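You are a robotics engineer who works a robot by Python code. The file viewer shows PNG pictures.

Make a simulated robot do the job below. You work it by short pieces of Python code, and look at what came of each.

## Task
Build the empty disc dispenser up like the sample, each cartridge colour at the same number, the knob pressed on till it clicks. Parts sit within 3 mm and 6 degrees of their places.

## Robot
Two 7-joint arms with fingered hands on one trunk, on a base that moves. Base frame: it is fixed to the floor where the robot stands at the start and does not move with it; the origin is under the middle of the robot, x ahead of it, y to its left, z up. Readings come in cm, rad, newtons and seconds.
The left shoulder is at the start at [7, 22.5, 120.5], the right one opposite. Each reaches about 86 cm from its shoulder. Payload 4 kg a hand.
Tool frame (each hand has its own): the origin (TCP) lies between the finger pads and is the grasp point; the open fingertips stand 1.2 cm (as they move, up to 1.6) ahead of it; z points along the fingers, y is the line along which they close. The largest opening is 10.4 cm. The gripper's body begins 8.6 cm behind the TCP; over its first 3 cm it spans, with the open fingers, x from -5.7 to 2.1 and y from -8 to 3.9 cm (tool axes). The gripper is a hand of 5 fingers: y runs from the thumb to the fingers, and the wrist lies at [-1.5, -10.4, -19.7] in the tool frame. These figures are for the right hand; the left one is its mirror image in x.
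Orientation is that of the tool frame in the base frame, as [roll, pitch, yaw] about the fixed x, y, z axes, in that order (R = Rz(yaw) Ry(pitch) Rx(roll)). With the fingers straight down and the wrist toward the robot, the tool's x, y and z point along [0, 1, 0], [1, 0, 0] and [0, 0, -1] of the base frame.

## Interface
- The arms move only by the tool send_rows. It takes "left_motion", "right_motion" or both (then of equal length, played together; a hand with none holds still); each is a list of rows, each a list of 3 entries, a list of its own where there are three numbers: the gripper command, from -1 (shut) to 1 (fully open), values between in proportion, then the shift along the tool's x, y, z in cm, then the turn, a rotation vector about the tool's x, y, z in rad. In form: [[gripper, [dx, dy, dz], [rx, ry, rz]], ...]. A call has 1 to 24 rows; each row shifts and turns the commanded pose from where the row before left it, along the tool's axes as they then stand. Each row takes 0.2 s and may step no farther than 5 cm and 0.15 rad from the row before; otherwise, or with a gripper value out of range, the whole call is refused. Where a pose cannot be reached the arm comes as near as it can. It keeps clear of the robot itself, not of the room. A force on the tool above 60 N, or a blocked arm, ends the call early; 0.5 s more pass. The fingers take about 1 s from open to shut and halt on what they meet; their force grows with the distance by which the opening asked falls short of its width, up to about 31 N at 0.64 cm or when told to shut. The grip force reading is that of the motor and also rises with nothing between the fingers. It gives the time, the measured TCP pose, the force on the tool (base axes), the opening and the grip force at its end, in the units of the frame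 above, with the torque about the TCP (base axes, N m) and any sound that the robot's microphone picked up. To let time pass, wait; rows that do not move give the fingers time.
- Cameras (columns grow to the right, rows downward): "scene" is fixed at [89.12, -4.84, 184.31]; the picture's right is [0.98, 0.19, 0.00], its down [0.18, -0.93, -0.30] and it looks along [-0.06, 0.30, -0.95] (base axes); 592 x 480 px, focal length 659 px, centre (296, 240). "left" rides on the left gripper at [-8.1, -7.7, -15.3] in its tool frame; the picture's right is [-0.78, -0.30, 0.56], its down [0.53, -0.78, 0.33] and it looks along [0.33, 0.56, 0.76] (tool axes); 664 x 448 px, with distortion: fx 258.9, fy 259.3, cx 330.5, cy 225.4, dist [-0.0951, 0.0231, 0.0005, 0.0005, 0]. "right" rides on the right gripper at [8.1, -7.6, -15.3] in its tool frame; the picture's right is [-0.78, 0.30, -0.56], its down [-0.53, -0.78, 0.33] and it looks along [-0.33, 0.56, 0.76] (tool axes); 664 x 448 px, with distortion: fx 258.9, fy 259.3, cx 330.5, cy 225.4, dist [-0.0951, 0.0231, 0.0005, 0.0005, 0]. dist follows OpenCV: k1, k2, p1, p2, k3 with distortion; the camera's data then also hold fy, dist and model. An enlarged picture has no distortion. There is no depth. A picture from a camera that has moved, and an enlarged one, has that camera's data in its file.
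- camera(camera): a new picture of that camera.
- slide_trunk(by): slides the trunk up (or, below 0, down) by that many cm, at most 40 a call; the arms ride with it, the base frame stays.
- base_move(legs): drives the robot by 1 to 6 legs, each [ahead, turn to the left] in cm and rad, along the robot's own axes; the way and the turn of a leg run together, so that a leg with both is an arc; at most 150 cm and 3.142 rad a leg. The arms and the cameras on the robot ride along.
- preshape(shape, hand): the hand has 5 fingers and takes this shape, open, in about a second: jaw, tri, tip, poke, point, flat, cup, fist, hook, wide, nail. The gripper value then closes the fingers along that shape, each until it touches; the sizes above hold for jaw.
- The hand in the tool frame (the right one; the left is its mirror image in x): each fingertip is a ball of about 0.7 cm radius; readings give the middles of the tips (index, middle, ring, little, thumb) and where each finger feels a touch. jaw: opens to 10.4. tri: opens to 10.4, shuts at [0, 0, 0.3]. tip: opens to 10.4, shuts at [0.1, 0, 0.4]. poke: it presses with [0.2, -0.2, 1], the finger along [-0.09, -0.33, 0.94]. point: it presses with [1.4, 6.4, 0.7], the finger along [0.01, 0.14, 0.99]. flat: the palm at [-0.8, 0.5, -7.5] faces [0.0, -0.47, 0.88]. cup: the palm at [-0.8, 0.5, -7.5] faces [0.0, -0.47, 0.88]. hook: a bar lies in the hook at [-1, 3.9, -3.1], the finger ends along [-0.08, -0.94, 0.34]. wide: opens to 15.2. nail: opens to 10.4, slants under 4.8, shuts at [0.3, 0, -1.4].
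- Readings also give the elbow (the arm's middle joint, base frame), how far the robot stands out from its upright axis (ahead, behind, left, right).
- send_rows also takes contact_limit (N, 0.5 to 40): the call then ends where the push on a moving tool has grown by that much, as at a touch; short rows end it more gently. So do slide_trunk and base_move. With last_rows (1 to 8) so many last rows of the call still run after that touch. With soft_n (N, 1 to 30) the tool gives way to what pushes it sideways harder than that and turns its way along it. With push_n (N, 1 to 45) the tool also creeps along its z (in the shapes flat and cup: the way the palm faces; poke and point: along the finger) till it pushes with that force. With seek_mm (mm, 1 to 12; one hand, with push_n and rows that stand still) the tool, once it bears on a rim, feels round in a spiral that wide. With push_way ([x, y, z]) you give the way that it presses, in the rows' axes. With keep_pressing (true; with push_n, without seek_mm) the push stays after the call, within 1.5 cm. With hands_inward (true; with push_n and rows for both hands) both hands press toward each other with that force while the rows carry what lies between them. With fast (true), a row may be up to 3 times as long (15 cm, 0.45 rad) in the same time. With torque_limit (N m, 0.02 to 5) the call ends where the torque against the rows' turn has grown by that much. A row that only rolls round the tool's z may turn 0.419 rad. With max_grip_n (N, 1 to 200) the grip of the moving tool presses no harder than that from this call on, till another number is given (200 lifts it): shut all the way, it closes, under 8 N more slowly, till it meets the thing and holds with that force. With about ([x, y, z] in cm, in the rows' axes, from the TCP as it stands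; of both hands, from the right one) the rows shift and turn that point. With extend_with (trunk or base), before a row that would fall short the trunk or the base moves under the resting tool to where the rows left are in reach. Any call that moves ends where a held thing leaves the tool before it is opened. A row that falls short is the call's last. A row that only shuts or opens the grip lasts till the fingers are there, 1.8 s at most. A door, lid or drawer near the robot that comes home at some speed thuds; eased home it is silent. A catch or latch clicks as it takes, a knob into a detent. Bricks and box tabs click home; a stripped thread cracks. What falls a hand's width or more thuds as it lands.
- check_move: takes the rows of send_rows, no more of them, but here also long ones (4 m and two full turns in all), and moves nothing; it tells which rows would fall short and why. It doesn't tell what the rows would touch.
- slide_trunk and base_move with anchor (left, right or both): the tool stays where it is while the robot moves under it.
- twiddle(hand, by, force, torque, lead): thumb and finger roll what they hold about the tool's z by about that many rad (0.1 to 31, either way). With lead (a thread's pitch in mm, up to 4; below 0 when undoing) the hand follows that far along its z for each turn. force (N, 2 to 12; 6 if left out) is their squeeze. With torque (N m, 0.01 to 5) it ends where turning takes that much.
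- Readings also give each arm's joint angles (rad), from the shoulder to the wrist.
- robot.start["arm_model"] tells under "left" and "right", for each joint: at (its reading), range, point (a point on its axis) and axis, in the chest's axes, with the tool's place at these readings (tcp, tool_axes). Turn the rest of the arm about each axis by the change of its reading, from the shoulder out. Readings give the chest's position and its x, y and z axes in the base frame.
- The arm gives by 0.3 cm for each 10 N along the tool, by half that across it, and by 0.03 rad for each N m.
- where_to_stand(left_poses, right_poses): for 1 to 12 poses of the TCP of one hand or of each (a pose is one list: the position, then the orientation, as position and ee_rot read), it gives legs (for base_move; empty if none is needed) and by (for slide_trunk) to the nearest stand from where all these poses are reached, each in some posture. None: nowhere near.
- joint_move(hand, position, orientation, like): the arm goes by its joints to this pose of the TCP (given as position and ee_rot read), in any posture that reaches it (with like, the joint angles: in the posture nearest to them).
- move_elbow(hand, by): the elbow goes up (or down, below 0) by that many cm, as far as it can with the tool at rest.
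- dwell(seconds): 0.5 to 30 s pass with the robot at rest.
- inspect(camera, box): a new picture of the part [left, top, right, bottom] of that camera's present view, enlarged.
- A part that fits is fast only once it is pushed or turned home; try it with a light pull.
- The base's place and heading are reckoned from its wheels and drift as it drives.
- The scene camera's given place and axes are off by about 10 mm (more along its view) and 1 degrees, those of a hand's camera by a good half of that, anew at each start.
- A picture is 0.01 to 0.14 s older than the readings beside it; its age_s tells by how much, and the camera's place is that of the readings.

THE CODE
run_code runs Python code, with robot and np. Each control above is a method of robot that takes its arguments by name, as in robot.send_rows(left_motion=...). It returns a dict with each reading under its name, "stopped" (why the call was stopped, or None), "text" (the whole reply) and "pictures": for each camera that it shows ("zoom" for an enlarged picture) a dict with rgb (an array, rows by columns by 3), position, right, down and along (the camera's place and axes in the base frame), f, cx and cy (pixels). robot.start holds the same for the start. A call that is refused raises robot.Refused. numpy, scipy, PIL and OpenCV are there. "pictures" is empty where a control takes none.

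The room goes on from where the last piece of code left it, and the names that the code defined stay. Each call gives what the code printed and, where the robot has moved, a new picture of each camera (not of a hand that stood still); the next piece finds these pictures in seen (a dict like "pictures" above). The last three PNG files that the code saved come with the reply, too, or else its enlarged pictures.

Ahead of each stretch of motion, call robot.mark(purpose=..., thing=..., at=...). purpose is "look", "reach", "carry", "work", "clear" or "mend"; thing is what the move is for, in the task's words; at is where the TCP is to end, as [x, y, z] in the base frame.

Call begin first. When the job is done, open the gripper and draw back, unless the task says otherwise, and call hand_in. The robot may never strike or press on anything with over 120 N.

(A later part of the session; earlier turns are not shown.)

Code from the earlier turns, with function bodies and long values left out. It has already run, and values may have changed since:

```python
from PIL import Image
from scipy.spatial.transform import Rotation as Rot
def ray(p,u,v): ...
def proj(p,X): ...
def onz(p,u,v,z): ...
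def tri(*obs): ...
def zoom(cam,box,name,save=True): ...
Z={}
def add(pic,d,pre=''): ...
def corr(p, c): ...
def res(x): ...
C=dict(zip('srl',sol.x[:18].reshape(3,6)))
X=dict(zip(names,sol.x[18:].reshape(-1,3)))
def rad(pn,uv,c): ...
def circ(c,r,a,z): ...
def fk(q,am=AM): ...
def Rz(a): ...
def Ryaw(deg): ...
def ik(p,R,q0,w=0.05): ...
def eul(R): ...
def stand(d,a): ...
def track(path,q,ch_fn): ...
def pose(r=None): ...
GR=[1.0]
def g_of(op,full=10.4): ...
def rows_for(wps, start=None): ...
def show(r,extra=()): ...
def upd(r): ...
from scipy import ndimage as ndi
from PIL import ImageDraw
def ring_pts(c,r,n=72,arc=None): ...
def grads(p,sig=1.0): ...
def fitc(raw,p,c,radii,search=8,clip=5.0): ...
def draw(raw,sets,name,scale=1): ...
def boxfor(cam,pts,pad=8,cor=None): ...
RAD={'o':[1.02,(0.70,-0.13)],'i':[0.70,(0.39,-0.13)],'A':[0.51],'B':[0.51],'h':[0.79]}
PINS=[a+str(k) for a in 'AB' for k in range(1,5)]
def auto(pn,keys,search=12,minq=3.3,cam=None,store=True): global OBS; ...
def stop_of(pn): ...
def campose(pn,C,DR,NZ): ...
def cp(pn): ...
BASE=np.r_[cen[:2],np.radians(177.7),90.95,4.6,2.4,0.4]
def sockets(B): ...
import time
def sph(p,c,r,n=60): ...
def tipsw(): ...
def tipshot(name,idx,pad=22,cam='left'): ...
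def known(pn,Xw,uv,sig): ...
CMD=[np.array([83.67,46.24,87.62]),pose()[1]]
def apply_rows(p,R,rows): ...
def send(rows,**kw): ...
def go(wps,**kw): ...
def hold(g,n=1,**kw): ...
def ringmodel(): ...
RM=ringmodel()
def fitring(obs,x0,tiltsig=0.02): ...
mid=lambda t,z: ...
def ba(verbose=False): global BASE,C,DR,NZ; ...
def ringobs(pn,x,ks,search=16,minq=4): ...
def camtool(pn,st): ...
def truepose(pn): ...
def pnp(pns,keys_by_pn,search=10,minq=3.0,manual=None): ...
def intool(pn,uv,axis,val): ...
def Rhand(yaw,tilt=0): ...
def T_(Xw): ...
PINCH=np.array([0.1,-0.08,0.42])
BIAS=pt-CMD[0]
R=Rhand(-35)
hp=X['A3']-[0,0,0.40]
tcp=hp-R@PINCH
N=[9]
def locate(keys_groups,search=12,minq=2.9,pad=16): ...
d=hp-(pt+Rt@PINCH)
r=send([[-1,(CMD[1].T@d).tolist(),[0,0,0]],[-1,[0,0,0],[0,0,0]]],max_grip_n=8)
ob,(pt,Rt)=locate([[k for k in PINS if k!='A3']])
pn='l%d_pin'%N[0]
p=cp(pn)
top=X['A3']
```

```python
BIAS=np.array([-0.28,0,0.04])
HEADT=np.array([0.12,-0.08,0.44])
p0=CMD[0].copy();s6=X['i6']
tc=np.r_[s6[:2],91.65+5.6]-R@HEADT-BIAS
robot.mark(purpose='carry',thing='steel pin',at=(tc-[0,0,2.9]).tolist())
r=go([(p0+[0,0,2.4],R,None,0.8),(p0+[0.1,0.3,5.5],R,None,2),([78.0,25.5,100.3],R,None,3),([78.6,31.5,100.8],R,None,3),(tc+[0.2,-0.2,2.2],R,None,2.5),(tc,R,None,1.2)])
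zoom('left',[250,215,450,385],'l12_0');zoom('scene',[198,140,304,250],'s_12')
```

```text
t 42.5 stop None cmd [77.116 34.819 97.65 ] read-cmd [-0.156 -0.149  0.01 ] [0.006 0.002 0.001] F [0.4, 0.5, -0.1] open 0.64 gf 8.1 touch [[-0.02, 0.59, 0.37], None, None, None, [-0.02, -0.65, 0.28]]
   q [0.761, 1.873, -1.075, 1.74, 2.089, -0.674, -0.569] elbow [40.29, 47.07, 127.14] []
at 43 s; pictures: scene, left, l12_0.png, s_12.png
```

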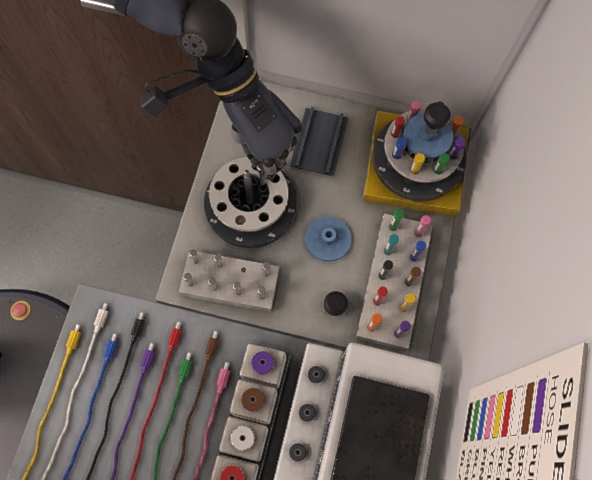

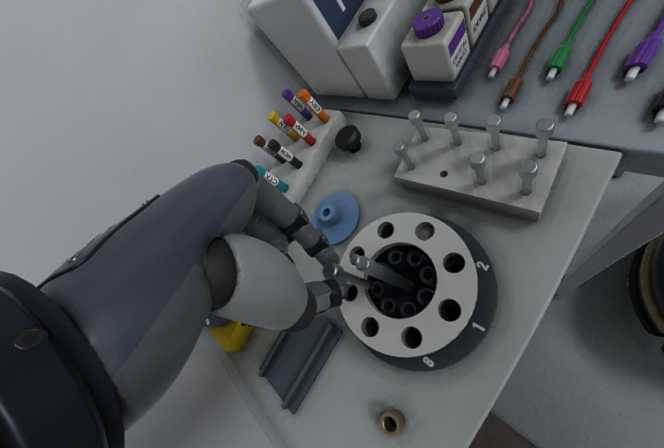

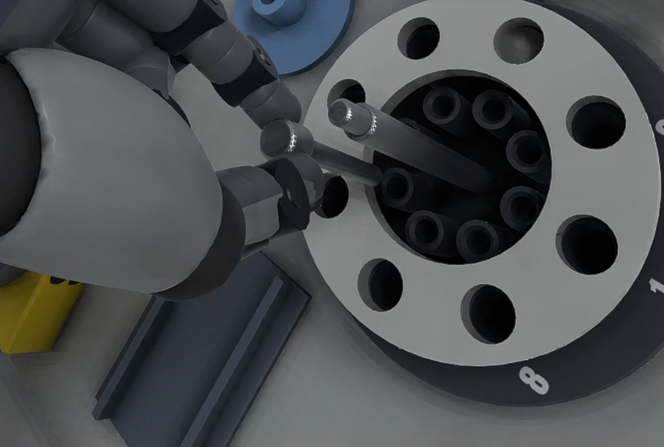

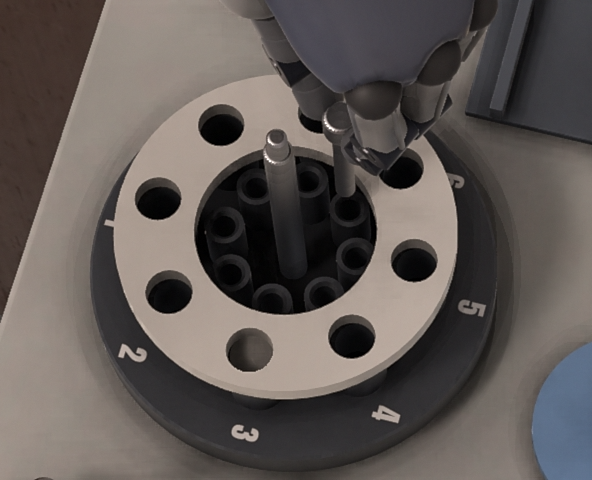

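```python
RAD['g']=[0.79];RAD['shaft']=[0.24]
G=['g%d'%k for k in range(1,9)]
for k in range(1,9): X['g%d'%k]=np.r_[BASE[:2]+[-0.03,-0.1],91.2]+RM[k]
zoom('left',[330,200,490,370],'l12_1',False)
auto('l12_1',['g1','g2','g3','g4','g7','g8'],14,4);auto('l12_1',['i2','i3','i4','i6','i7','i8'],14,3.5)
auto('s_12',['g1','g2','g3','g4','g5','g8'],6,4)
zoom('left',boxfor('left',[X[k] for k in PINS],16,C['l']),'l12_p',False);auto('l12_p',[k for k in PINS if k!='A3'],14,3.0)
auto('l8_pins',['A1','A3','B1','B2','B3'],5,3.0);auto('l10_0',['A1','A2','B1','B2','B3','B4'],5,3.0)
ba(True)
Gs=np.array([X[k] for k in G if k not in('g6','g5','g7')]);print(Gs-np.array([X['o'+k[1]] for k in G if k not in('g6','g5','g7')]))
zoom('left',[345,255,410,310],'l12_z');zoom('scene',[248,168,272,192],'s_12z')
```

```text
l12_1 {'g1': ([-3.5, -7.2], 5.0), 'g2': ([-2.1, -6.0], 5.0), 'g3': ([-0.8, -5.5], 5.0), 'g4': ([-0.4, -6.0], 5.0), 'g7': ([-2.0, -8.2], 5.0), 'g8': ([-3.2, -8.4], 5.0)}
l12_1 {'i2': ([-3.9, -6.9], 4.5), 'i3': ([-2.6, -6.5], 4.9), 'i4': ([-2.1, -6.2], 4.8), 'i6': ([-2.0, -6.8], 4.5), 'i7': ([-2.9, -7.6], 4.8), 'i8': ([-3.4, -8.4], 4.5)}
s_12 {'g1': ([-1.1, -1.0], 5.0), 'g2': ([-2.0, -0.9], 5.0), 'g3': ([-2.0, 0.1], 5.0), 'g4': ([-1.8, 0.8], 5.0), 'g5': ([-1.0, 1.0], 5.0), 'g8': ([-0.4, -0.6], 5.0)}
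l12_p {'A2': ([-4.2, -7.8], 3.2), 'B2': ([-4.8, -7.0], 3.2), 'B3': ([-4.1, -6.0], 3.5), 'B4': ([-2.2, -6.4], 4.0)}
l8_pins {'A1': ([-0.2, 0.2], 3.3), 'A3': ([-0.2, 0.1], 3.4), 'B1': ([0.2, -0.2], 3.8), 'B2': ([-0.1, -0.1], 3.9), 'B3': ([-0.4, 0.0], 3.2)}
l10_0 {'A1': ([0.2, -0.6], 3.5), 'A2': ([-0.5, 0.1], 4.3), 'B1': ([-0.1, 0.4], 3.6), 'B2': ([-0.8, -0.1], 3.8), 'B3': ([0.0, 0.2], 3.4)}
rms 0.4773224989572095 Cl [-0.212  0.561  1.365  0.004  0.008 -0.007] +- [0.056 0.068 0.14  0.002 0.002 0.003] 
Cs [-0.137 -1.006  1.288  0.017  0.009 -0.02 ] DR [-0.053 -0.019 -0.001] 
BASE [75.084 33.329  3.105 90.352  4.595  2.398  0.4  ] +- [0.067 0.082 0.004 0.134]
{'l': array([-0.014, -0.003,  0.032,  0.   , -0.003, -0.001]), 'l1': array([ 0.032, -0.004, -0.034,  0.001,  0.001,  0.001]), 'l10': array([ 0.121,  0.118, -0.111, -0.001,  0.001,  0.   ]), 'l12': array([ 0.031,  0.174, -0.097, -0.002,  0.001, -0.001]), 'l2': array([ 0.043,  0.087, -0.097, -0.   ,  0.   ,  0.   ]), 'l3': array([-0.024,  0.022,  0.064, -0.   ,  0.   ,  0.   ]), 'l5': array([-0.046, -0.136, -0.01 ,  0.002,  0.001, -0.   ]), 'l6': array([ 0.022, -0.007, -0.036,  0.   ,  0.   ,  0.   ]), 'l7': array([ 0.07 , -0.105,  0.142, -0.   ,  0.001, -0.   ]), 'l8': array([-0.019,  0.071,  0.048,  0.   , -0.   ,  0.   ]), 'r': array([-0.015, -0.011, -0.005, -0.   ,  0.   , -0.   ])}
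[[-0.062 -0.091  0.882]
 [-0.098 -0.092  0.869]
 [-0.086 -0.1    0.817]
 [-0.079 -0.118  0.825]
 [-0.05  -0.106  0.875]]
at 43 s; pictures: ov_l10_0.png, l12_z.png, s_12z.png
```

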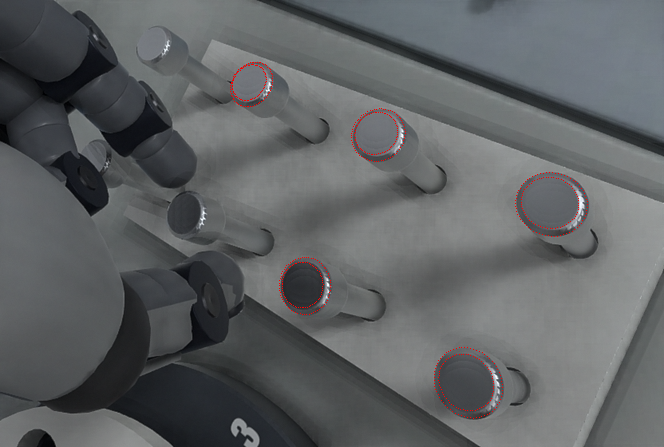

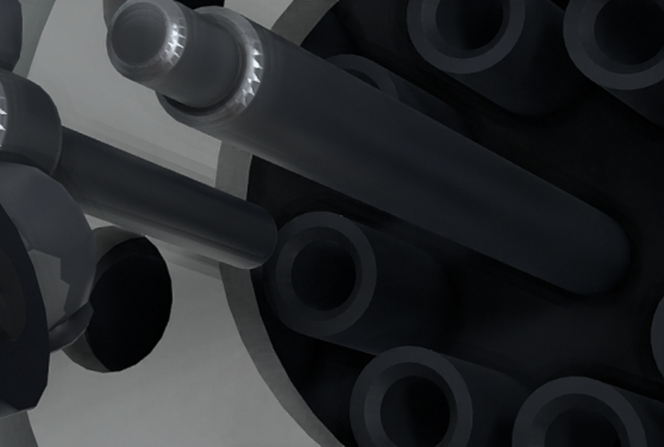

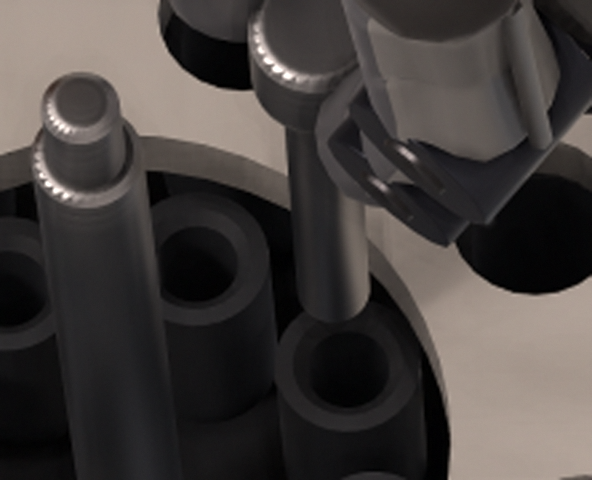

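```python
pt,Rt=truepose('l12_z');print('true-cmd',pt-CMD[0])
bot,e=tri((cp('l12_z'),246,236),(cp('s_12z'),334.5,289));print('bottom',bot,e,'vs socket',bot-X['i6'],'tool',Rt.T@(bot-pt))
uv,b,s,U=fitc(Z['l12_0'],cp('l12_0'),pt+Rt@(HEADT-[0,0,.4]),RAD['A'],8);print(b,s)
top,e=tri((cp('l12_0'),*uv),(cp('s_12z'),311,27));print('top',top,e,'tool',Rt.T@(top-pt),'len',np.linalg.norm(top-bot),top-bot)
print('shaft',tri((cp('l12_z'),136,36),(cp('s_12z'),80,103)),X['shaft'])
print('shoulder',tri((cp('l12_z'),200,64),(cp('s_12z'),83,155)))
def cyl(p,a,b,r):
    return np.concatenate([proj(p,ring_pts(a,r,120)),proj(p,ring_pts(b,r,120))])
for pn in('l12_z','s_12z'): draw(Z[pn],[(proj(cp(pn),ring_pts(bot,0.35,150)),'red'),(proj(cp(pn),ring_pts(X['i6'],0.7,200)),'yellow'),(proj(cp(pn),ring_pts(top,0.47,200)),'red')],'ov_'+pn)
```

```text
true-cmd [-0.303 -0.125  0.079]
bottom [76.82  34.834 91.972] [0.0, 0.0] vs socket [-0.021 -0.127  2.02 ] tool [ 0.111 -0.034  5.757]
[-4.    -4.125] 4.044410038075425
top [76.831 34.771 97.916] [0.0, 0.0] tool [ 0.073 -0.031 -0.186] len 5.943683037633136 [ 0.011 -0.063  5.943]
shaft (array([75.096, 33.345, 98.532]), [0.0, 0.0]) [75.079 33.384 98.39 ]
shoulder (array([75.078, 33.315, 97.505]), [0.01, 0.01])
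at 43 s; pictures: ov_l12_z.png, ov_s_12z.png
```

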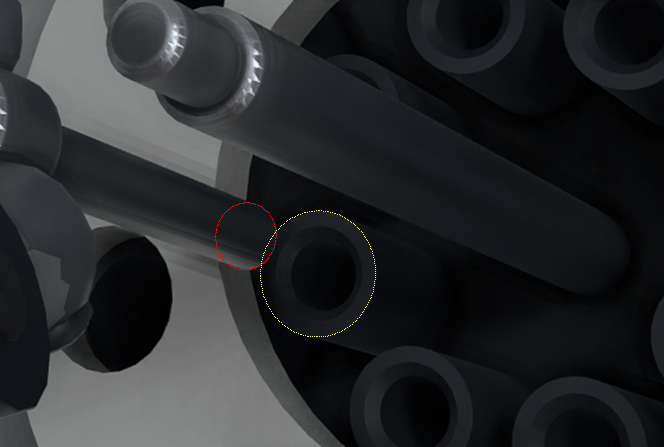

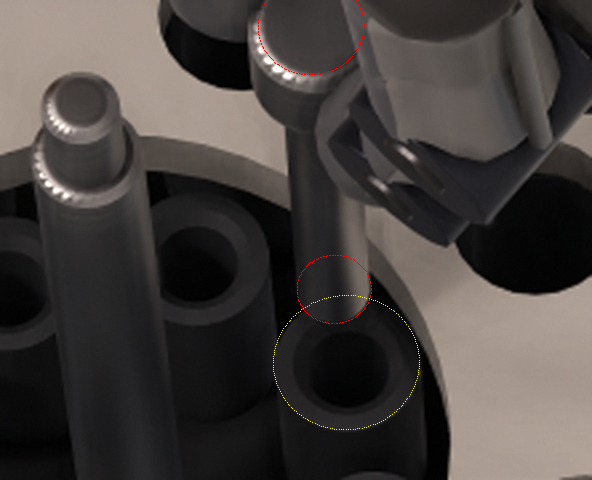

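```python
def insert(bot,target,depth,clear=0.5,lim=4):
    # bot: measured lower end; target: mouth centre
    d=np.r_[(target-bot)[:2],0];h=bot[2]-target[2];p0=CMD[0].copy();R=CMD[1].copy()
    wp=[(p0+d+[0,0,-(h-clear)*0.6],R,None,0.5),(p0+d+[0,0,-(h+depth)],R,None,0.5)]
    return go(wp,contact_limit=lim)
r=insert(bot,X['i6'],2.1)
zoom('left',[300,215,450,345],'l13_0');zoom('scene',[236,160,284,200],'s_13')
```

```text
t 44.9 stop None cmd [77.137 34.946 93.53 ] read-cmd [-0.137  0.134  0.02 ] [0.006 0.002 0.001] F [-1.3, -0.5, -0.6] open 0.57 gf 7.7 touch [[-0.07, 0.45, 0.48], None, None, None, [0.1, -0.61, 0.29]]
   q [0.747, 1.826, -1.162, 1.714, 2.103, -0.579, -0.627] elbow [41.28, 46.98, 125.55] []
at 45 s; pictures: scene, left, l13_0.png, s_13.png
```

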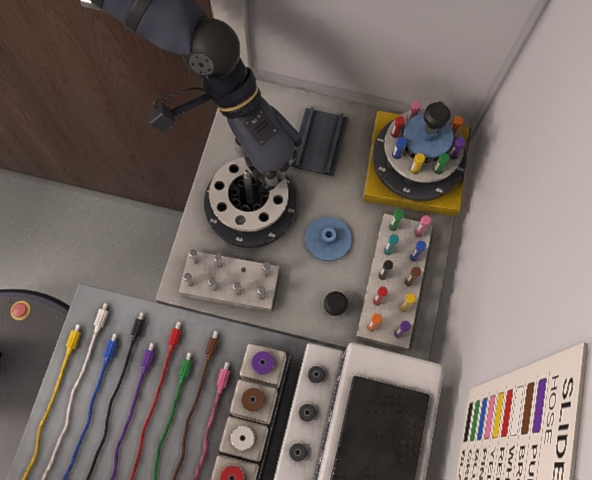

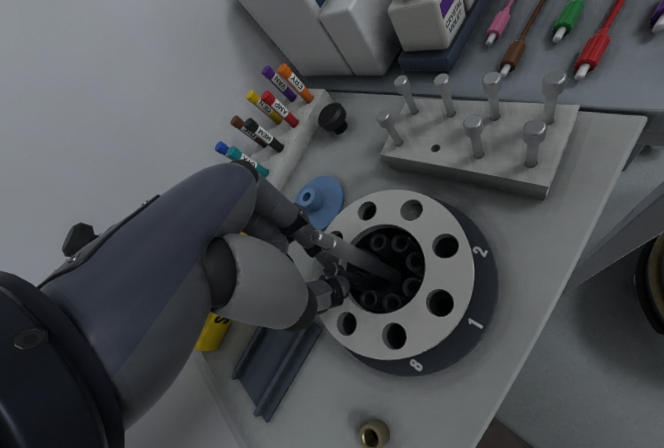

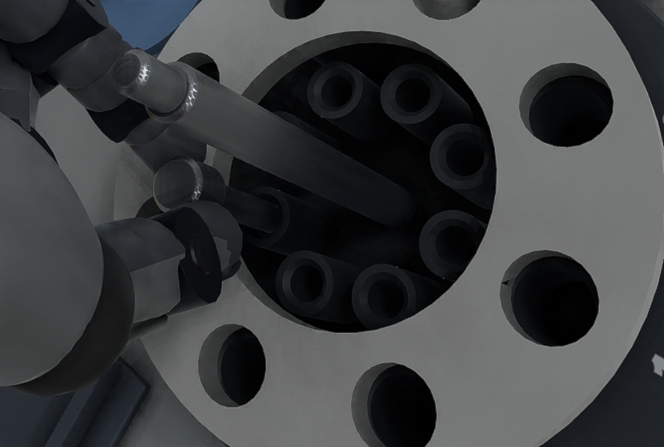

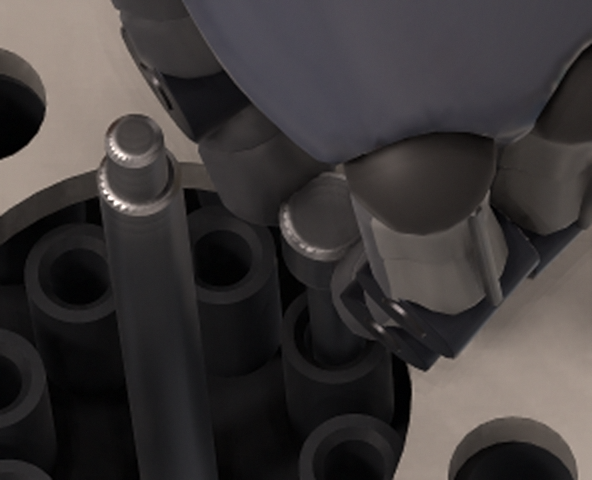

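```python
BIAS=np.array([-0.27,-0.03,0.05])
LEFT=[k for k in PINS if k!='A3']
def release(thing,op=2.3,ztop=99.9,lean=(0,0)):
    p0=CMD[0].copy();R=CMD[1].copy()
    end=np.r_[p0[:2]+lean,ztop]
    robot.mark(purpose='clear',thing=thing,at=end.tolist())
    return go([(p0,R,g_of(op),1)][:0]+[(p0,R,None,1)][:0]+[]) if False else send([[g_of(op),[0,0,0],[0,0,0]]]+rows_after(g_of(op),[(p0+[0,0,1.2],R,None,1.2),(end,R,None,2.8)]))
def rows_after(g,wps):
    GR[0]=g;return rows_for(wps,tuple(CMD))
def reach_pin(k,R,op=2.4):
    hp=X[k]-[0,0,0.42];tcp=hp-R@PINCH-BIAS;p0=CMD[0].copy();R1=CMD[1].copy()
    robot.mark(purpose='reach',thing='steel pin',at=tcp.tolist())
    rv=Rot.from_matrix(R1.T@R).as_rotvec();Ri=lambda t:R1@Rot.from_rotvec(rv*t).as_matrix()
    xy=lambda t:p0[:2]+(tcp[:2]-p0[:2])*t
    r=go([(np.r_[xy(0.5),100.0],Ri(0.5),g_of(op),3.2),(np.r_[xy(0.88),97.3],Ri(0.9),None,3.2),(tcp+[0,0,2.2],R,None,2.8),(tcp+[0,0,0.7],R,None,1.6),(tcp,R,None,0.8)])
    return hp
def locate_pins(k):
    keys=[a for a in LEFT]
    ob,(pt,Rt)=locate([keys],12,2.9,22)
    return ob,pt,Rt
r=release('steel pin',lean=(0.4,-0.3))
hp=reach_pin('A4',Rhand(0))
ob,pt,Rt=locate_pins('A4');print('head in tool',Rt.T@(hp-pt))
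zoom('scene',[236,160,284,200],'s_14')
```

```text
t 46.9 stop None cmd [77.537 34.646 99.9  ] read-cmd [-0.087 -0.176 -0.15 ] [0.007 0.002 0.001] F [-1.0, 0.2, -0.7] open 2.17 gf 0.0 touch None
   q [0.77, 1.871, -1.016, 1.731, 2.068, -0.737, -0.531] elbow [39.99, 47.18, 127.34] []
t 49.0 stop None cmd [80.683 22.031 92.381] read-cmd [-0.043  0.039 -0.191] [ 0.005 -0.001 -0.005] F [-0.5, -0.7, 0.6] open 2.17 gf 0.1 touch None
   q [0.476, 1.473, -0.688, 1.995, 0.853, -1.026, 1.028] elbow [48.07, 44.88, 117.17] []
pnp [('A2', [-0.1, -0.0]), ('A4', [-0.2, 0.4]), ('B2', [-0.0, 0.1]), ('B3', [0.0, -0.1]), ('B4', [0.2, -0.2])] 
 true-cmd [-0.124 -0.014 -0.096] [ 0.005  0.    -0.005]
head in tool [ 0.081 -0.226  0.274]
at 49 s; pictures: scene, left, ov_l12_0.png, s_14.png
```

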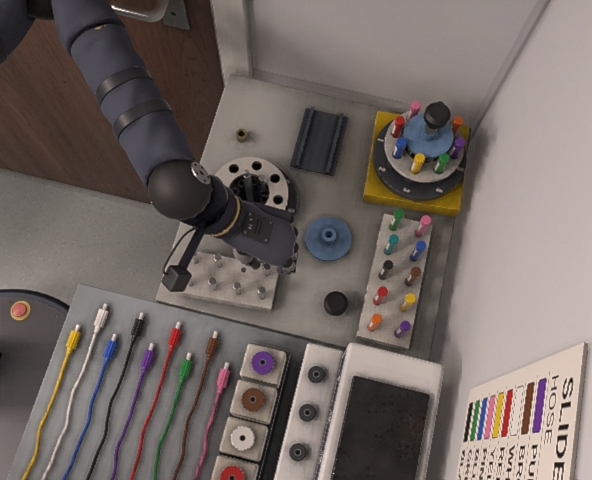

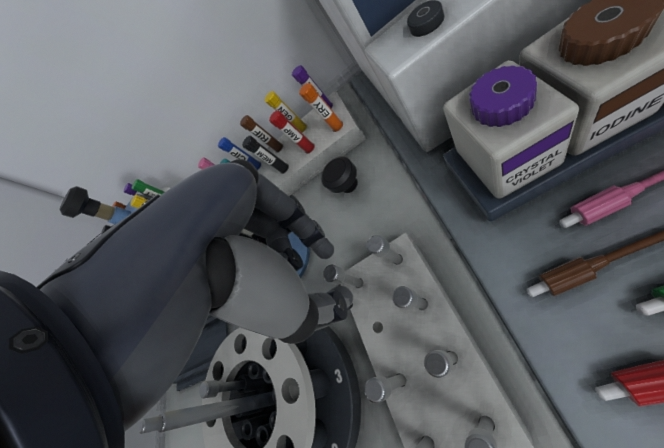

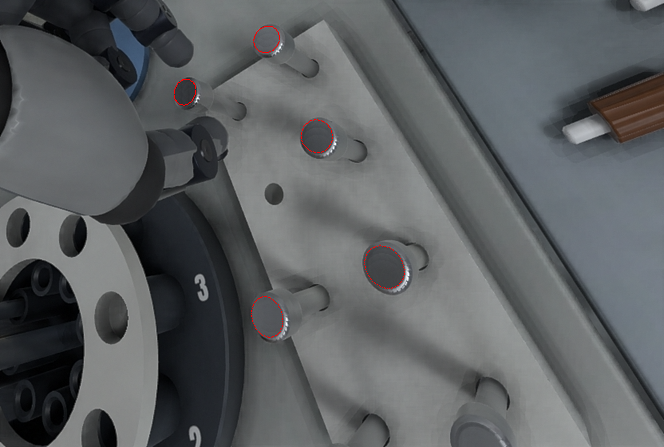

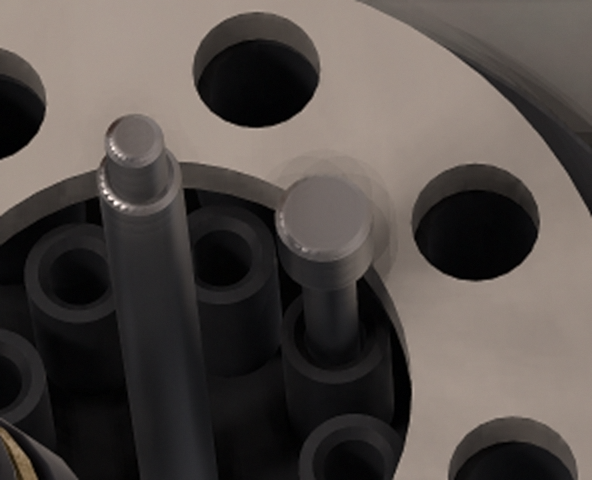

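```python
N[0]=20
from scipy.optimize import minimize
def rod_edges(p,top,bot,r,t0=0.25,n=30):
    ax=(bot-top)/np.linalg.norm(bot-top);v=(top+bot)/2-p['position'];s=np.cross(ax,v);s/=np.linalg.norm(s);w=np.cross(s,ax)
    if w@v>0: w=-w   # w faces the camera
    t=np.linspace(t0,1,n)[:,None];U=[];Nn=[]
    for sg in(1,-1):
        u=proj(p,top+(bot-top)*t+sg*r*s);d=u[-1]-u[0];d/=np.linalg.norm(d);U.append(u);Nn.append(np.tile([d[1],-d[0]],(n,1)))
    a=np.linspace(0,np.pi,n)[:,None];u=proj(p,bot+r*(np.cos(a)*s+np.sin(a)*w));d=np.gradient(u,axis=0);d/=np.linalg.norm(d,axis=1)[:,None]
    U.append(u);Nn.append(np.stack([d[:,1],-d[:,0]],1))
    return np.concatenate(U),np.concatenate(Nn)
def escore(raw,U,Nn,sig=1.0,clip=3.0):
    gx,gy=grads(raw,sig);co=[U[:,1],U[:,0]];s=0
    for k in range(3): s=s+(ndi.map_coordinates(gx[...,k],co,order=1)*Nn[:,0]+ndi.map_coordinates(gy[...,k],co,order=1)*Nn[:,1])**2
    return (clip*np.tanh(np.sqrt(s/3)/clip)).mean()
def fitrod(pn,top,L,r,rng=0.5,t0=0.45):
    p=cp(pn);best=[]
    mk=lambda dx,dy:top+[dx,dy,-np.sqrt(L*L-dx*dx-dy*dy)]
    g=np.arange(-rng,rng+.01,0.04)
    sc=np.array([[escore(Z[pn],*rod_edges(p,top,mk(dx,dy),r,t0),1.6) for dy in g] for dx in g])
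    i,j=np.unravel_index(sc.argmax(),sc.shape)
    s=minimize(lambda x:-escore(Z[pn],*rod_edges(p,top,mk(*x),r,t0)),[g[i],g[j]],method='Nelder-Mead',options=dict(initial_simplex=np.array([g[i],g[j]])+np.array([[0,0],[.03,0],[0,.03]]),xatol=.003))
    return mk(*s.x),-s.fun
def grip(d,force=8):
    r=send([[-1,(CMD[1].T@d).tolist(),[0,0,0]],[-1,[0,0,0],[0,0,0]]],max_grip_n=force);return r
HB=1.9   # hover: pin end above the socket mouth
def carry_pin(k,sock,vias):
    p0=CMD[0].copy();R=CMD[1].copy();s=X[sock]
    tc=s+[0,0,HB+5.4]-R@PINCH-BIAS
    robot.mark(purpose='carry',thing='steel pin',at=(tc-[0,0,HB+1.5]).tolist())
    wp=[(p0+[0,0,2.4],R,None,0.8),(p0+[0,0,5.6],R,None,2)]+[(v,R,None,3) for v in vias]+[(tc+[0,0,2.6],R,None,2.6),(tc,R,None,1.3)]
    LEFT.remove(k)
    return go(wp)
def measure_pin(sock,keys,dz=0.55,rng=0.5):
    ob,(pt,Rt)=locate([keys],14,3.8,20)
    n=N[0];top0=pt+Rt@PINCH+[0,0,dz]
    pn='l%d_z'%n;zoom('left',boxfor('left',[top0,top0-[0,0,6],X[sock]],14,C['l']),pn,False)
    p=cp(pn);uv,b,s,U=fitc(Z[pn],p,top0,RAD['A'],22,clip=3)
    o,d=ray(p,*uv);yy=Rt[:,1];top=o+d*((top0-o)@yy)/(d@yy)
    bot,q=fitrod(pn,top,5.94,0.35,rng)
    print('top',top,'rel pinch',top-(pt+Rt@PINCH),'q',round(s,2),'| lean',bot-top,'q',round(q,2),'| end-socket',bot-X[sock])
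    sn='s_%d'%n;zoom('scene',boxfor('scene',[top,bot,X[sock]],9,C['s']),sn,False)
    ims=[]
    for a in(pn,sn):
        p=cp(a);Z[a]['rgb0']=Z[a]['rgb'];raw=dict(rgb=(255*(Z[a]['rgb']/255.)**0.6).astype(np.uint8))
        draw(raw,[(rod_edges(p,top,bot,0.35,0.2,40)[0],'red'),(proj(p,ring_pts(top,0.47)),'red'),(proj(p,ring_pts(X[sock],0.7)),'yellow')],'ov_'+a)
    return top,bot
for k in range(1,9): X['g%d'%k]=X['o%d'%k]+[-0.075,-0.1,0.855] if k in(5,6,7) else X['g%d'%k]
r=grip(hp-(pt+Rt@PINCH))
if r['left_touch']:
    carry_pin('A4','i7',[[80.3,26,100.6],[79.2,33.5,101.0],[77,36,100.9]])
    top,bot=measure_pin('i7',['g1','g2','g3','g4','g8','i1','i8','i7','i4','i5'])
```

```text
t 49.9 stop None cmd [80.537 22.012 92.527] read-cmd [-0.117  0.038 -0.027] [ 0.005 -0.001 -0.005] F [-0.6, 0.8, 0.4] open 0.33 gf 7.5 touch [[-0.12, 0.37, 0.55], None, None, None, [0.05, -0.8, 0.29]]
   q [0.476, 1.482, -0.686, 2.005, 0.855, -1.026, 1.035] elbow [48.13, 45.15, 117.21] []
t 53.4 stop None cmd [75.522 35.656 97.622] read-cmd [-0.242  0.014  0.088] [ 0.005  0.002 -0.005] F [-0.1, -0.1, 0.2] open 0.45 gf 8.2 touch [[-0.14, 0.36, 0.4], None, None, None, [0.13, -0.84, 0.28]]
   q [0.585, 2.007, -1.009, 2.0, 1.292, -0.539, 0.744] elbow [38.83, 46.42, 131.27] []
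pnp [('g1', [-0.4, -0.2]), ('g2', [-0.1, 0.4]), ('g3', [-0.3, -0.2]), ('g4', [0.1, -0.0]), ('g8', [-0.1, -0.1]), ('i1', [0.3, 0.7]), ('i8', [0.0, -0.1]), ('i7', [0.0, -0.1]), ('i4', [0.2, -0.1]), ('i5', [0.1, -0.1])] 
 true-cmd [-0.251 -0.145  0.025] [ 0.006 -0.    -0.005]
top [75.192 35.735 97.491] rel pinch [0.001 0.121 0.263] q 2.05 | lean [-0.097  0.046 -5.939] q 2.75 | end-socket [-0.077  0.056  1.6  ]
at 53 s; pictures: scene, left, ov_l21_0.png, ov_l21_z.png, ov_s_21.png
```

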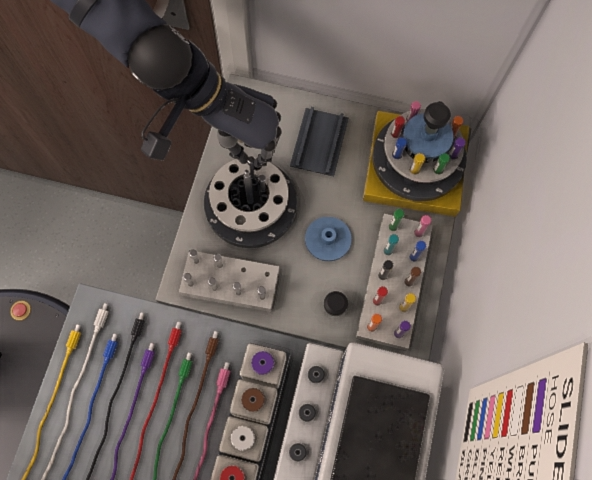

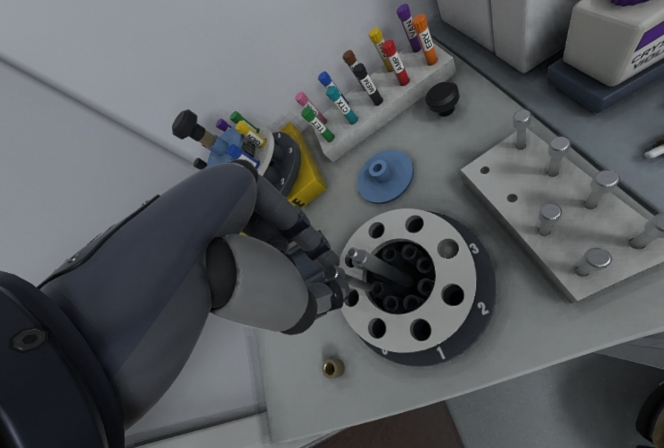

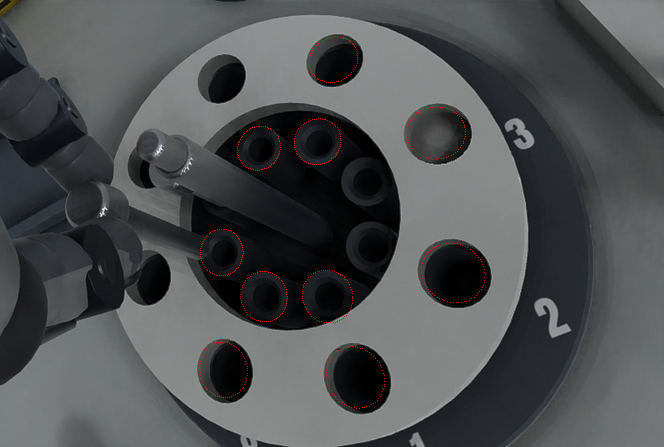

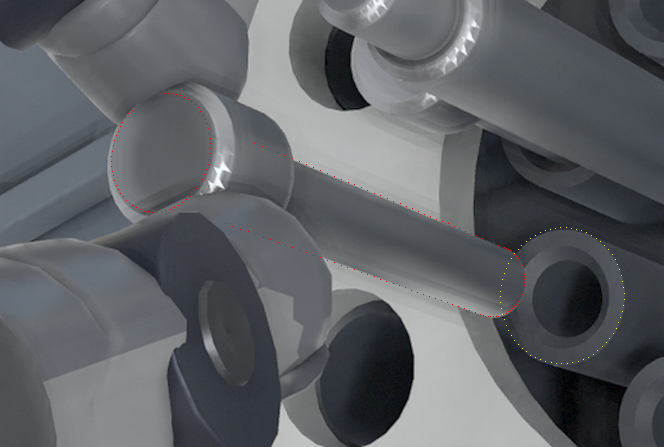

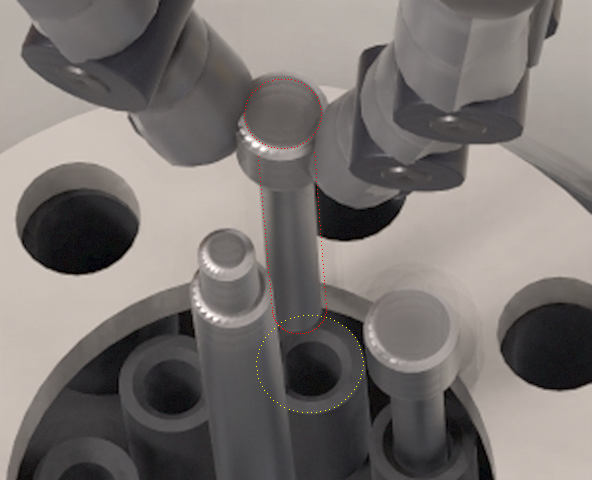

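```python
PLACED=['i6'];PTOP=93.55
def finger_pts(w):
    a=w/2+0.7
    idx=[(0.1,a-0.08,0.5),(0.0,a+0.77,-0.72),(-0.2,a+1.6,-3.1)];th=[(0.1,-a-0.08,0.35),(0.1,-a-1.08,-1.5),(0,-4,-5)]
    P=[]
    for ch in(idx,th):
        ch=np.array(ch)
        for t in np.linspace(0,1,6): P.append((*(ch[0]+(ch[1]-ch[0])*t),0.7+0.08*t))
        for t in np.linspace(0,1,6): P.append((*(ch[1]+(ch[2]-ch[1])*t),0.85))
    for c in((1.0,0.1,-3.7),(1.0,1.5,-3.5),(1.0,3,-3.4),(2.6,0,-4.3),(2.6,1.5,-4.1),(2.6,3,-4.0),(4,0,-5),(4,2.5,-4.8),(0,-3.6,-6.5)): P.append((*c,0.8 if c[1]>-1 else 1.7))
    return np.array(P)
def cyl_dist(P,c,r,ztop):
    dr=np.linalg.norm(P[:,:2]-c[:2],axis=1)-r;dz=P[:,2]-ztop
    return np.where((dr>0)&(dz>0),np.hypot(dr,dz),np.maximum(dr,dz))
def clearance(p,R,ws,obst):
    best=(9,None)
    for w in ws:
        F=finger_pts(w);P=p+F[:,:3]@R.T
        for n,c,r,z in obst:
            d=(cyl_dist(P,c,r,z)-F[:,3]).min()
            if d<best[0]: best=(round(float(d),2),n)
    return best
def obst_pins(): return [(k,X[k],0.65,PTOP) for k in PLACED]+[('spigot',BASE,0.35,98.55),('shaft',BASE,0.5,97.55),('ring',BASE,6,91.2)]
def max_depth(bot,sock,ws,obst,dmax=2.1,marg=0.1):
    pt,Rt=truepose('l%d_0'%N[0])
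    for d in np.arange(dmax,0.5,-0.05):
        c=clearance(pt+X[sock]-bot-[0,0,d],Rt,ws,obst)
        if c[0]>=marg: break
    print('depth',round(d,2),c);return d
def place_pin(sock,bot):
    d=max_depth(bot,sock,(1.2,1.7,2.3),obst_pins())
    r=insert(bot,X[sock],d);return r
r=place_pin('i7',bot)
zoom('left',[300,225,430,335],'l_a');zoom('scene',[226,155,274,195],'s_a')
```

```text
depth 1.2 (0.1, 'i6')
t 55.1 stop None cmd [75.6   35.6   94.823] read-cmd [-0.05   0.02   0.007] [ 0.003 -0.001 -0.005] F [-0.7, -0.4, 0.3] open 0.45 gf 8.2 touch [[-0.03, 0.43, 0.49], None, None, None, [-0.03, -0.9, 0.37]]
   q [0.579, 1.957, -1.063, 1.983, 1.173, -0.508, 0.827] elbow [39.73, 46.76, 129.83] []
at 55 s; pictures: scene, left, l_a.png, s_a.png
```

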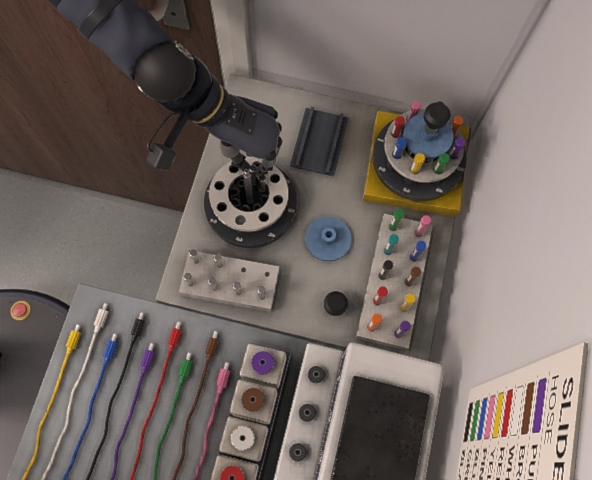

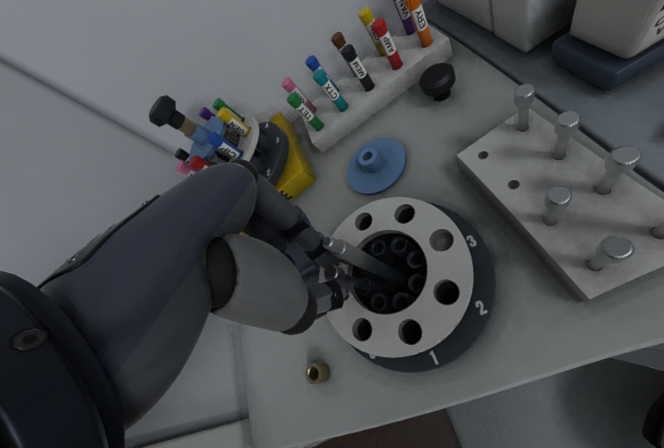

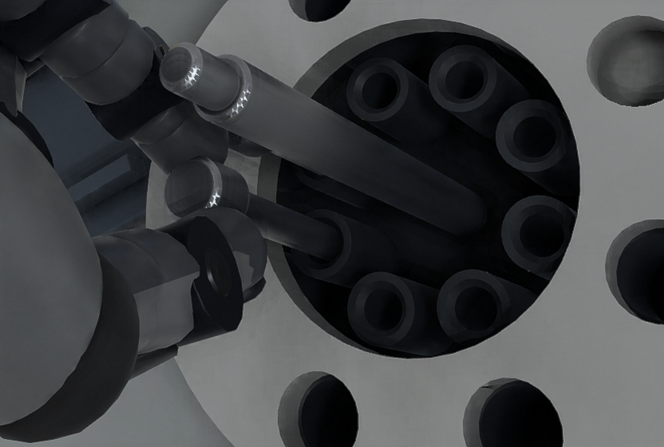

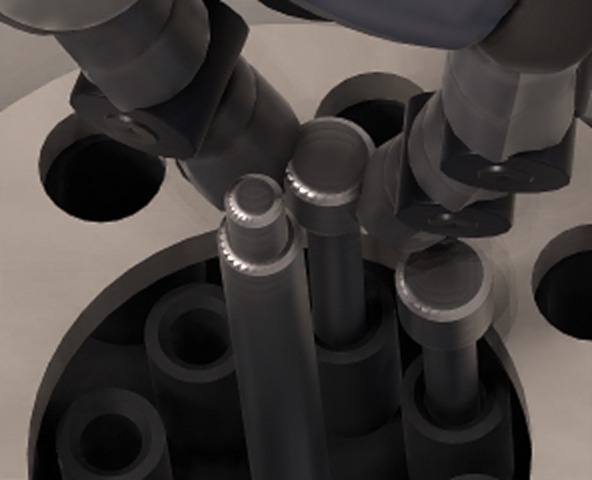

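```python
BIAS=np.array([-0.2,-0.06,0.0])
def reach_pin(k,R,op=2.4):
    hp=X[k]-[0,0,0.47];tcp=hp-R@PINCH-BIAS;p0=CMD[0].copy();R1=CMD[1].copy()
    c=clearance(tcp+BIAS,R,(1.2,op),[(a,X[a],0.6,92.45) for a in LEFT if a!=k]+obst_pins());print('pick clearance',c);assert c[0]>0.1
    robot.mark(purpose='reach',thing='steel pin',at=tcp.tolist())
    rv=Rot.from_matrix(R1.T@R).as_rotvec();Ri=lambda t:R1@Rot.from_rotvec(rv*t).as_matrix()
    xy=lambda t:p0[:2]+(tcp[:2]-p0[:2])*t
    r=go([(np.r_[xy(0.5),100.0],Ri(0.5),g_of(op),3.2),(np.r_[xy(0.88),97.3],Ri(0.9),None,3.2),(tcp+[0,0,2.2],R,None,2.8),(tcp+[0,0,0.7],R,None,1.6),(tcp,R,None,0.8)])
    return hp
def pick_pin(k,R):
    hp=reach_pin(k,R)
    ob,pt,Rt=locate_pins(k);e=hp-(pt+Rt@PINCH);print('correction',e,'n',len(ob))
    assert np.linalg.norm(e)<0.45 and len(ob)>=2
    r=grip(e);assert r['left_touch'] and r['left_touch'][0] and r['left_touch'][4]
r=release('steel pin',lean=(0,0.2));PLACED.append('i7')
pick_pin('A2',Rhand(30))
zoom('scene',[226,155,284,205],'s_a')
carry_pin('A2','i8',[[72.4,26,100.5],[71.7,32,100.8]])
top,bot=measure_pin('i8',['g1','g2','g3','g4','g5','i1','i8','i2','i4','i5'])
```

```text
t 57.2 stop None cmd [75.6 35.8 99.9] read-cmd [-0.24 -0.19  0.08] [ 0.005  0.002 -0.005] F [-0.6, 0.1, -0.3] open 2.26 gf 0.2 touch None
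   q [0.586, 2.04, -0.956, 2.002, 1.384, -0.574, 0.679] elbow [38.1, 45.92, 132.1] []
pick clearance (0.64, 'A1')
t 59.3 stop None cmd [73.463 21.932 92.394] read-cmd [-0.283 -0.012 -0.154] [ 0.003  0.005 -0.005] F [-0.7, 0.1, 0.0] open 2.26 gf 0.1 touch None
   q [0.463, 1.457, -0.721, 2.264, 0.684, -1.511, 1.7] elbow [48.55, 45.33, 116.74] []
pnp [('A1', [0.1, -2.4]), ('A2', [-0.1, -0.3]), ('B1', [0.4, 0.9]), ('B2', [0.1, 0.1]), ('B3', [-0.0, -0.2]), ('B4', [-0.5, 0.2])] 
 true-cmd [-0.197 -0.027 -0.101] [ 0.003  0.004 -0.005]
correction [-0.002 -0.035  0.1  ] n 6
t 60.2 stop None cmd [73.461 21.897 92.494] read-cmd [-0.211  0.013  0.036] [ 0.003  0.003 -0.005] F [0.9, -0.5, 1.6] open 0.09 gf 7.1 touch [[-0.08, 0.58, 0.44], None, None, None, [0.02, -0.55, 0.43]]
   q [0.466, 1.457, -0.717, 2.269, 0.688, -1.518, 1.7] elbow [48.55, 45.33, 116.74] []
t 63.6 stop None cmd [73.772 35.099 97.672] read-cmd [-0.092 -0.059  0.078] [ 0.003  0.005 -0.007] F [-0.1, -0.6, 0.3] open 0.57 gf 8.1 touch [[-0.08, 0.62, 0.43], None, None, None, [-0.06, -0.49, 0.34]]
   q [0.621, 1.936, -0.96, 2.149, 0.951, -1.005, 1.504] elbow [40.08, 46.44, 129.5] []
pnp [('g1', [-0.3, -0.2]), ('g2', [-0.2, 0.4]), ('g3', [-0.1, -0.3]), ('g4', [0.1, 0.1]), ('g5', [-0.8, 0.2]), ('i1', [-0.1, 0.0]), ('i8', [0.1, -0.4]), ('i2', [0.7, 0.3]), ('i4', [0.5, -0.4]), ('i5', [0.1, 0.1])] 
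 true-cmd [-0.122 -0.099  0.046] [ 0.004  0.003 -0.006]
top [73.578 34.963 97.965] rel pinch [ 0.049 -0.086  0.667] q 2.0 | lean [-0.207 -0.028 -5.936] q 2.52 | end-socket [-0.081 -0.15   2.077]
at 64 s; pictures: scene, left, ov_l23_0.png, ov_l23_z.png, ov_s_23.png
```

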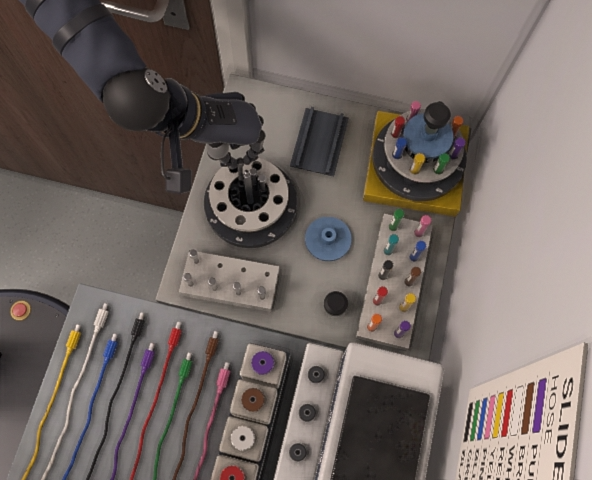

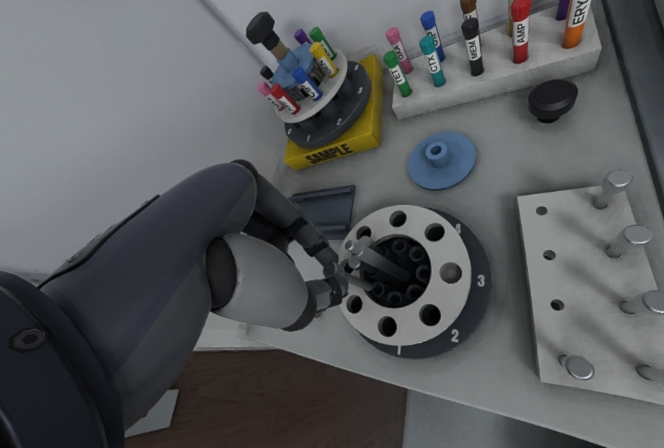

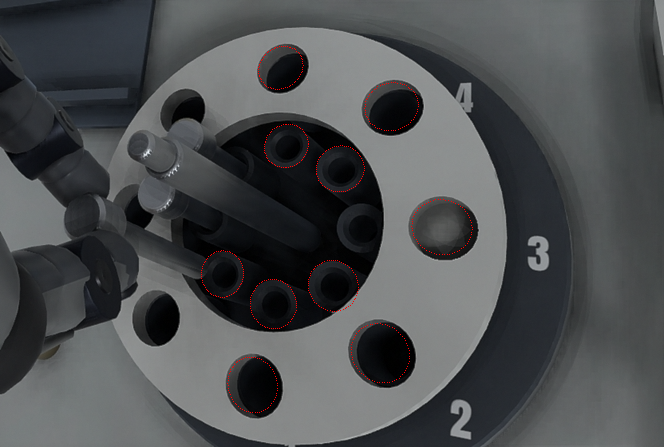

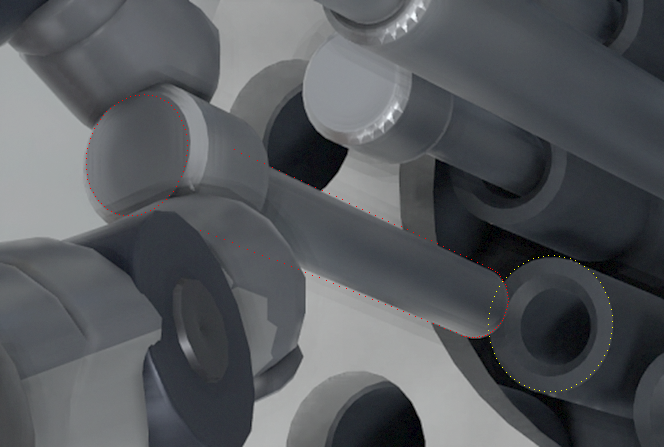

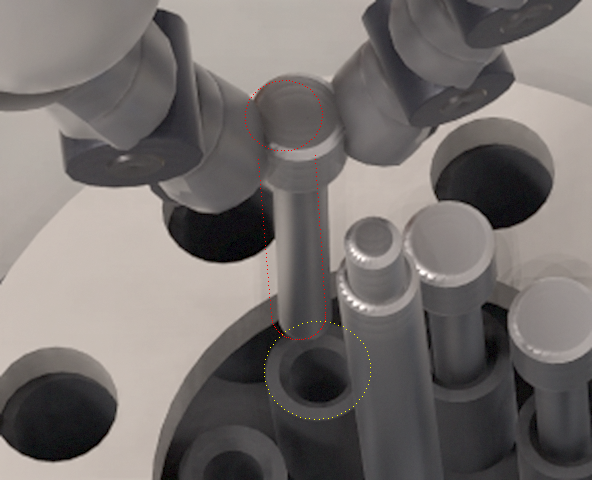

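```python
def circ_edges(p,c,ax,r,n=40,part='all'):
    v=c-p['position'];s=np.cross(ax,v);s/=np.linalg.norm(s);w=np.cross(s,ax)
    if w@v>0: w=-w
    a={'all':np.linspace(0,2*np.pi,n,endpoint=False),'near':np.linspace(0,np.pi,n),'far':np.linspace(np.pi,2*np.pi,n)}[part][:,None]
    f=lambda a:proj(p,c+r*(np.cos(a)*s+np.sin(a)*w));u=f(a);d=f(a+0.02)-u;d/=np.linalg.norm(d,axis=1)[:,None]
    return u,np.stack([d[:,1],-d[:,0]],1)
def pin_model(p,top,bot):
    ax=(bot-top)/np.linalg.norm(bot-top)
    E=[rod_edges(p,top,bot,0.35,0.4,24),circ_edges(p,top,ax,0.48,24),circ_edges(p,top+0.12*ax,ax,0.6,24),circ_edges(p,top+1.0*ax,ax,0.6,10,'near')]
    return np.concatenate([e[0] for e in E]),np.concatenate([e[1] for e in E])
def jointfit(pns,top,bot,model,L,shifts=(-0.45,-0.3,-0.15,0,0.15,0.3,0.45)):
    P=[cp(a) for a in pns];d=(top+bot)/2-P[0]['position'];d/=np.linalg.norm(d)
    def mk(x): return x[:3],np.r_[x[3:5],x[2]-np.sqrt(L*L-((x[3:5]-x[:2])**2).sum())]
    def f(x,sig): t,b=mk(x);return -sum(escore(Z[a],*model(p,t,b),sig) for a,p in zip(pns,P))
    best=None
    for s in shifts:
        x=np.r_[top+s*d,(bot+s*d)[:2]]
        for sig,h in((2.5,.06),(1.0,.025)):
            o=minimize(f,x,args=(sig,),method='Nelder-Mead',options=dict(initial_simplex=x+np.r_[np.zeros((1,5)),h*np.eye(5)],xatol=.004,fatol=1e-3));x=o.x
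        if best is None or o.fun<best.fun: best=o
    t,b=mk(best.x)
    print('joint',[round(escore(Z[a],*model(p,t,b)),2) for a,p in zip(pns,P)],'top',t,'lean',b-t)
    return t,b
def overlay(pns,model,top,bot,extra=()):
    ims=[]
    for a in pns:
        p=cp(a);im=Image.fromarray((255*(Z[a]['rgb']/255.)**0.6).astype(np.uint8));d=ImageDraw.Draw(im)
        for u,v in model(p,top,bot)[0]: d.rectangle([u-.5,v-.5,u+.5,v+.5],fill='red')
        for c,r in extra:
            for u,v in proj(p,ring_pts(c,r,60)): d.rectangle([u-.5,v-.5,u+.5,v+.5],fill='yellow')
        ims.append(im)
    W=sum(i.width for i in ims);o=Image.new('RGB',(W,480));x=0
    for i in ims: o.paste(i,(x,0));x+=i.width
    o.save('ov_joint.png')
t=time.time();pns=['l23_z','s_23'];top,bot=jointfit(pns,top,bot,pin_model,5.94);overlay(pns,pin_model,top,bot,[(X['i8'],0.7)]);print(time.time()-t)
pt,Rt=truepose('l23_0');print('top rel pinch',Rt.T@(top-pt),'end-socket',bot-X['i8'])
```

```text
joint [np.float64(2.33), np.float64(2.53)] top [73.675 35.198 97.647] lean [-0.283 -0.117 -5.932]
8.974798202514648
top rel pinch [0.158 0.12  0.071] end-socket [-0.06  -0.005  1.763]
at 64 s; pictures: ov_joint.png
```

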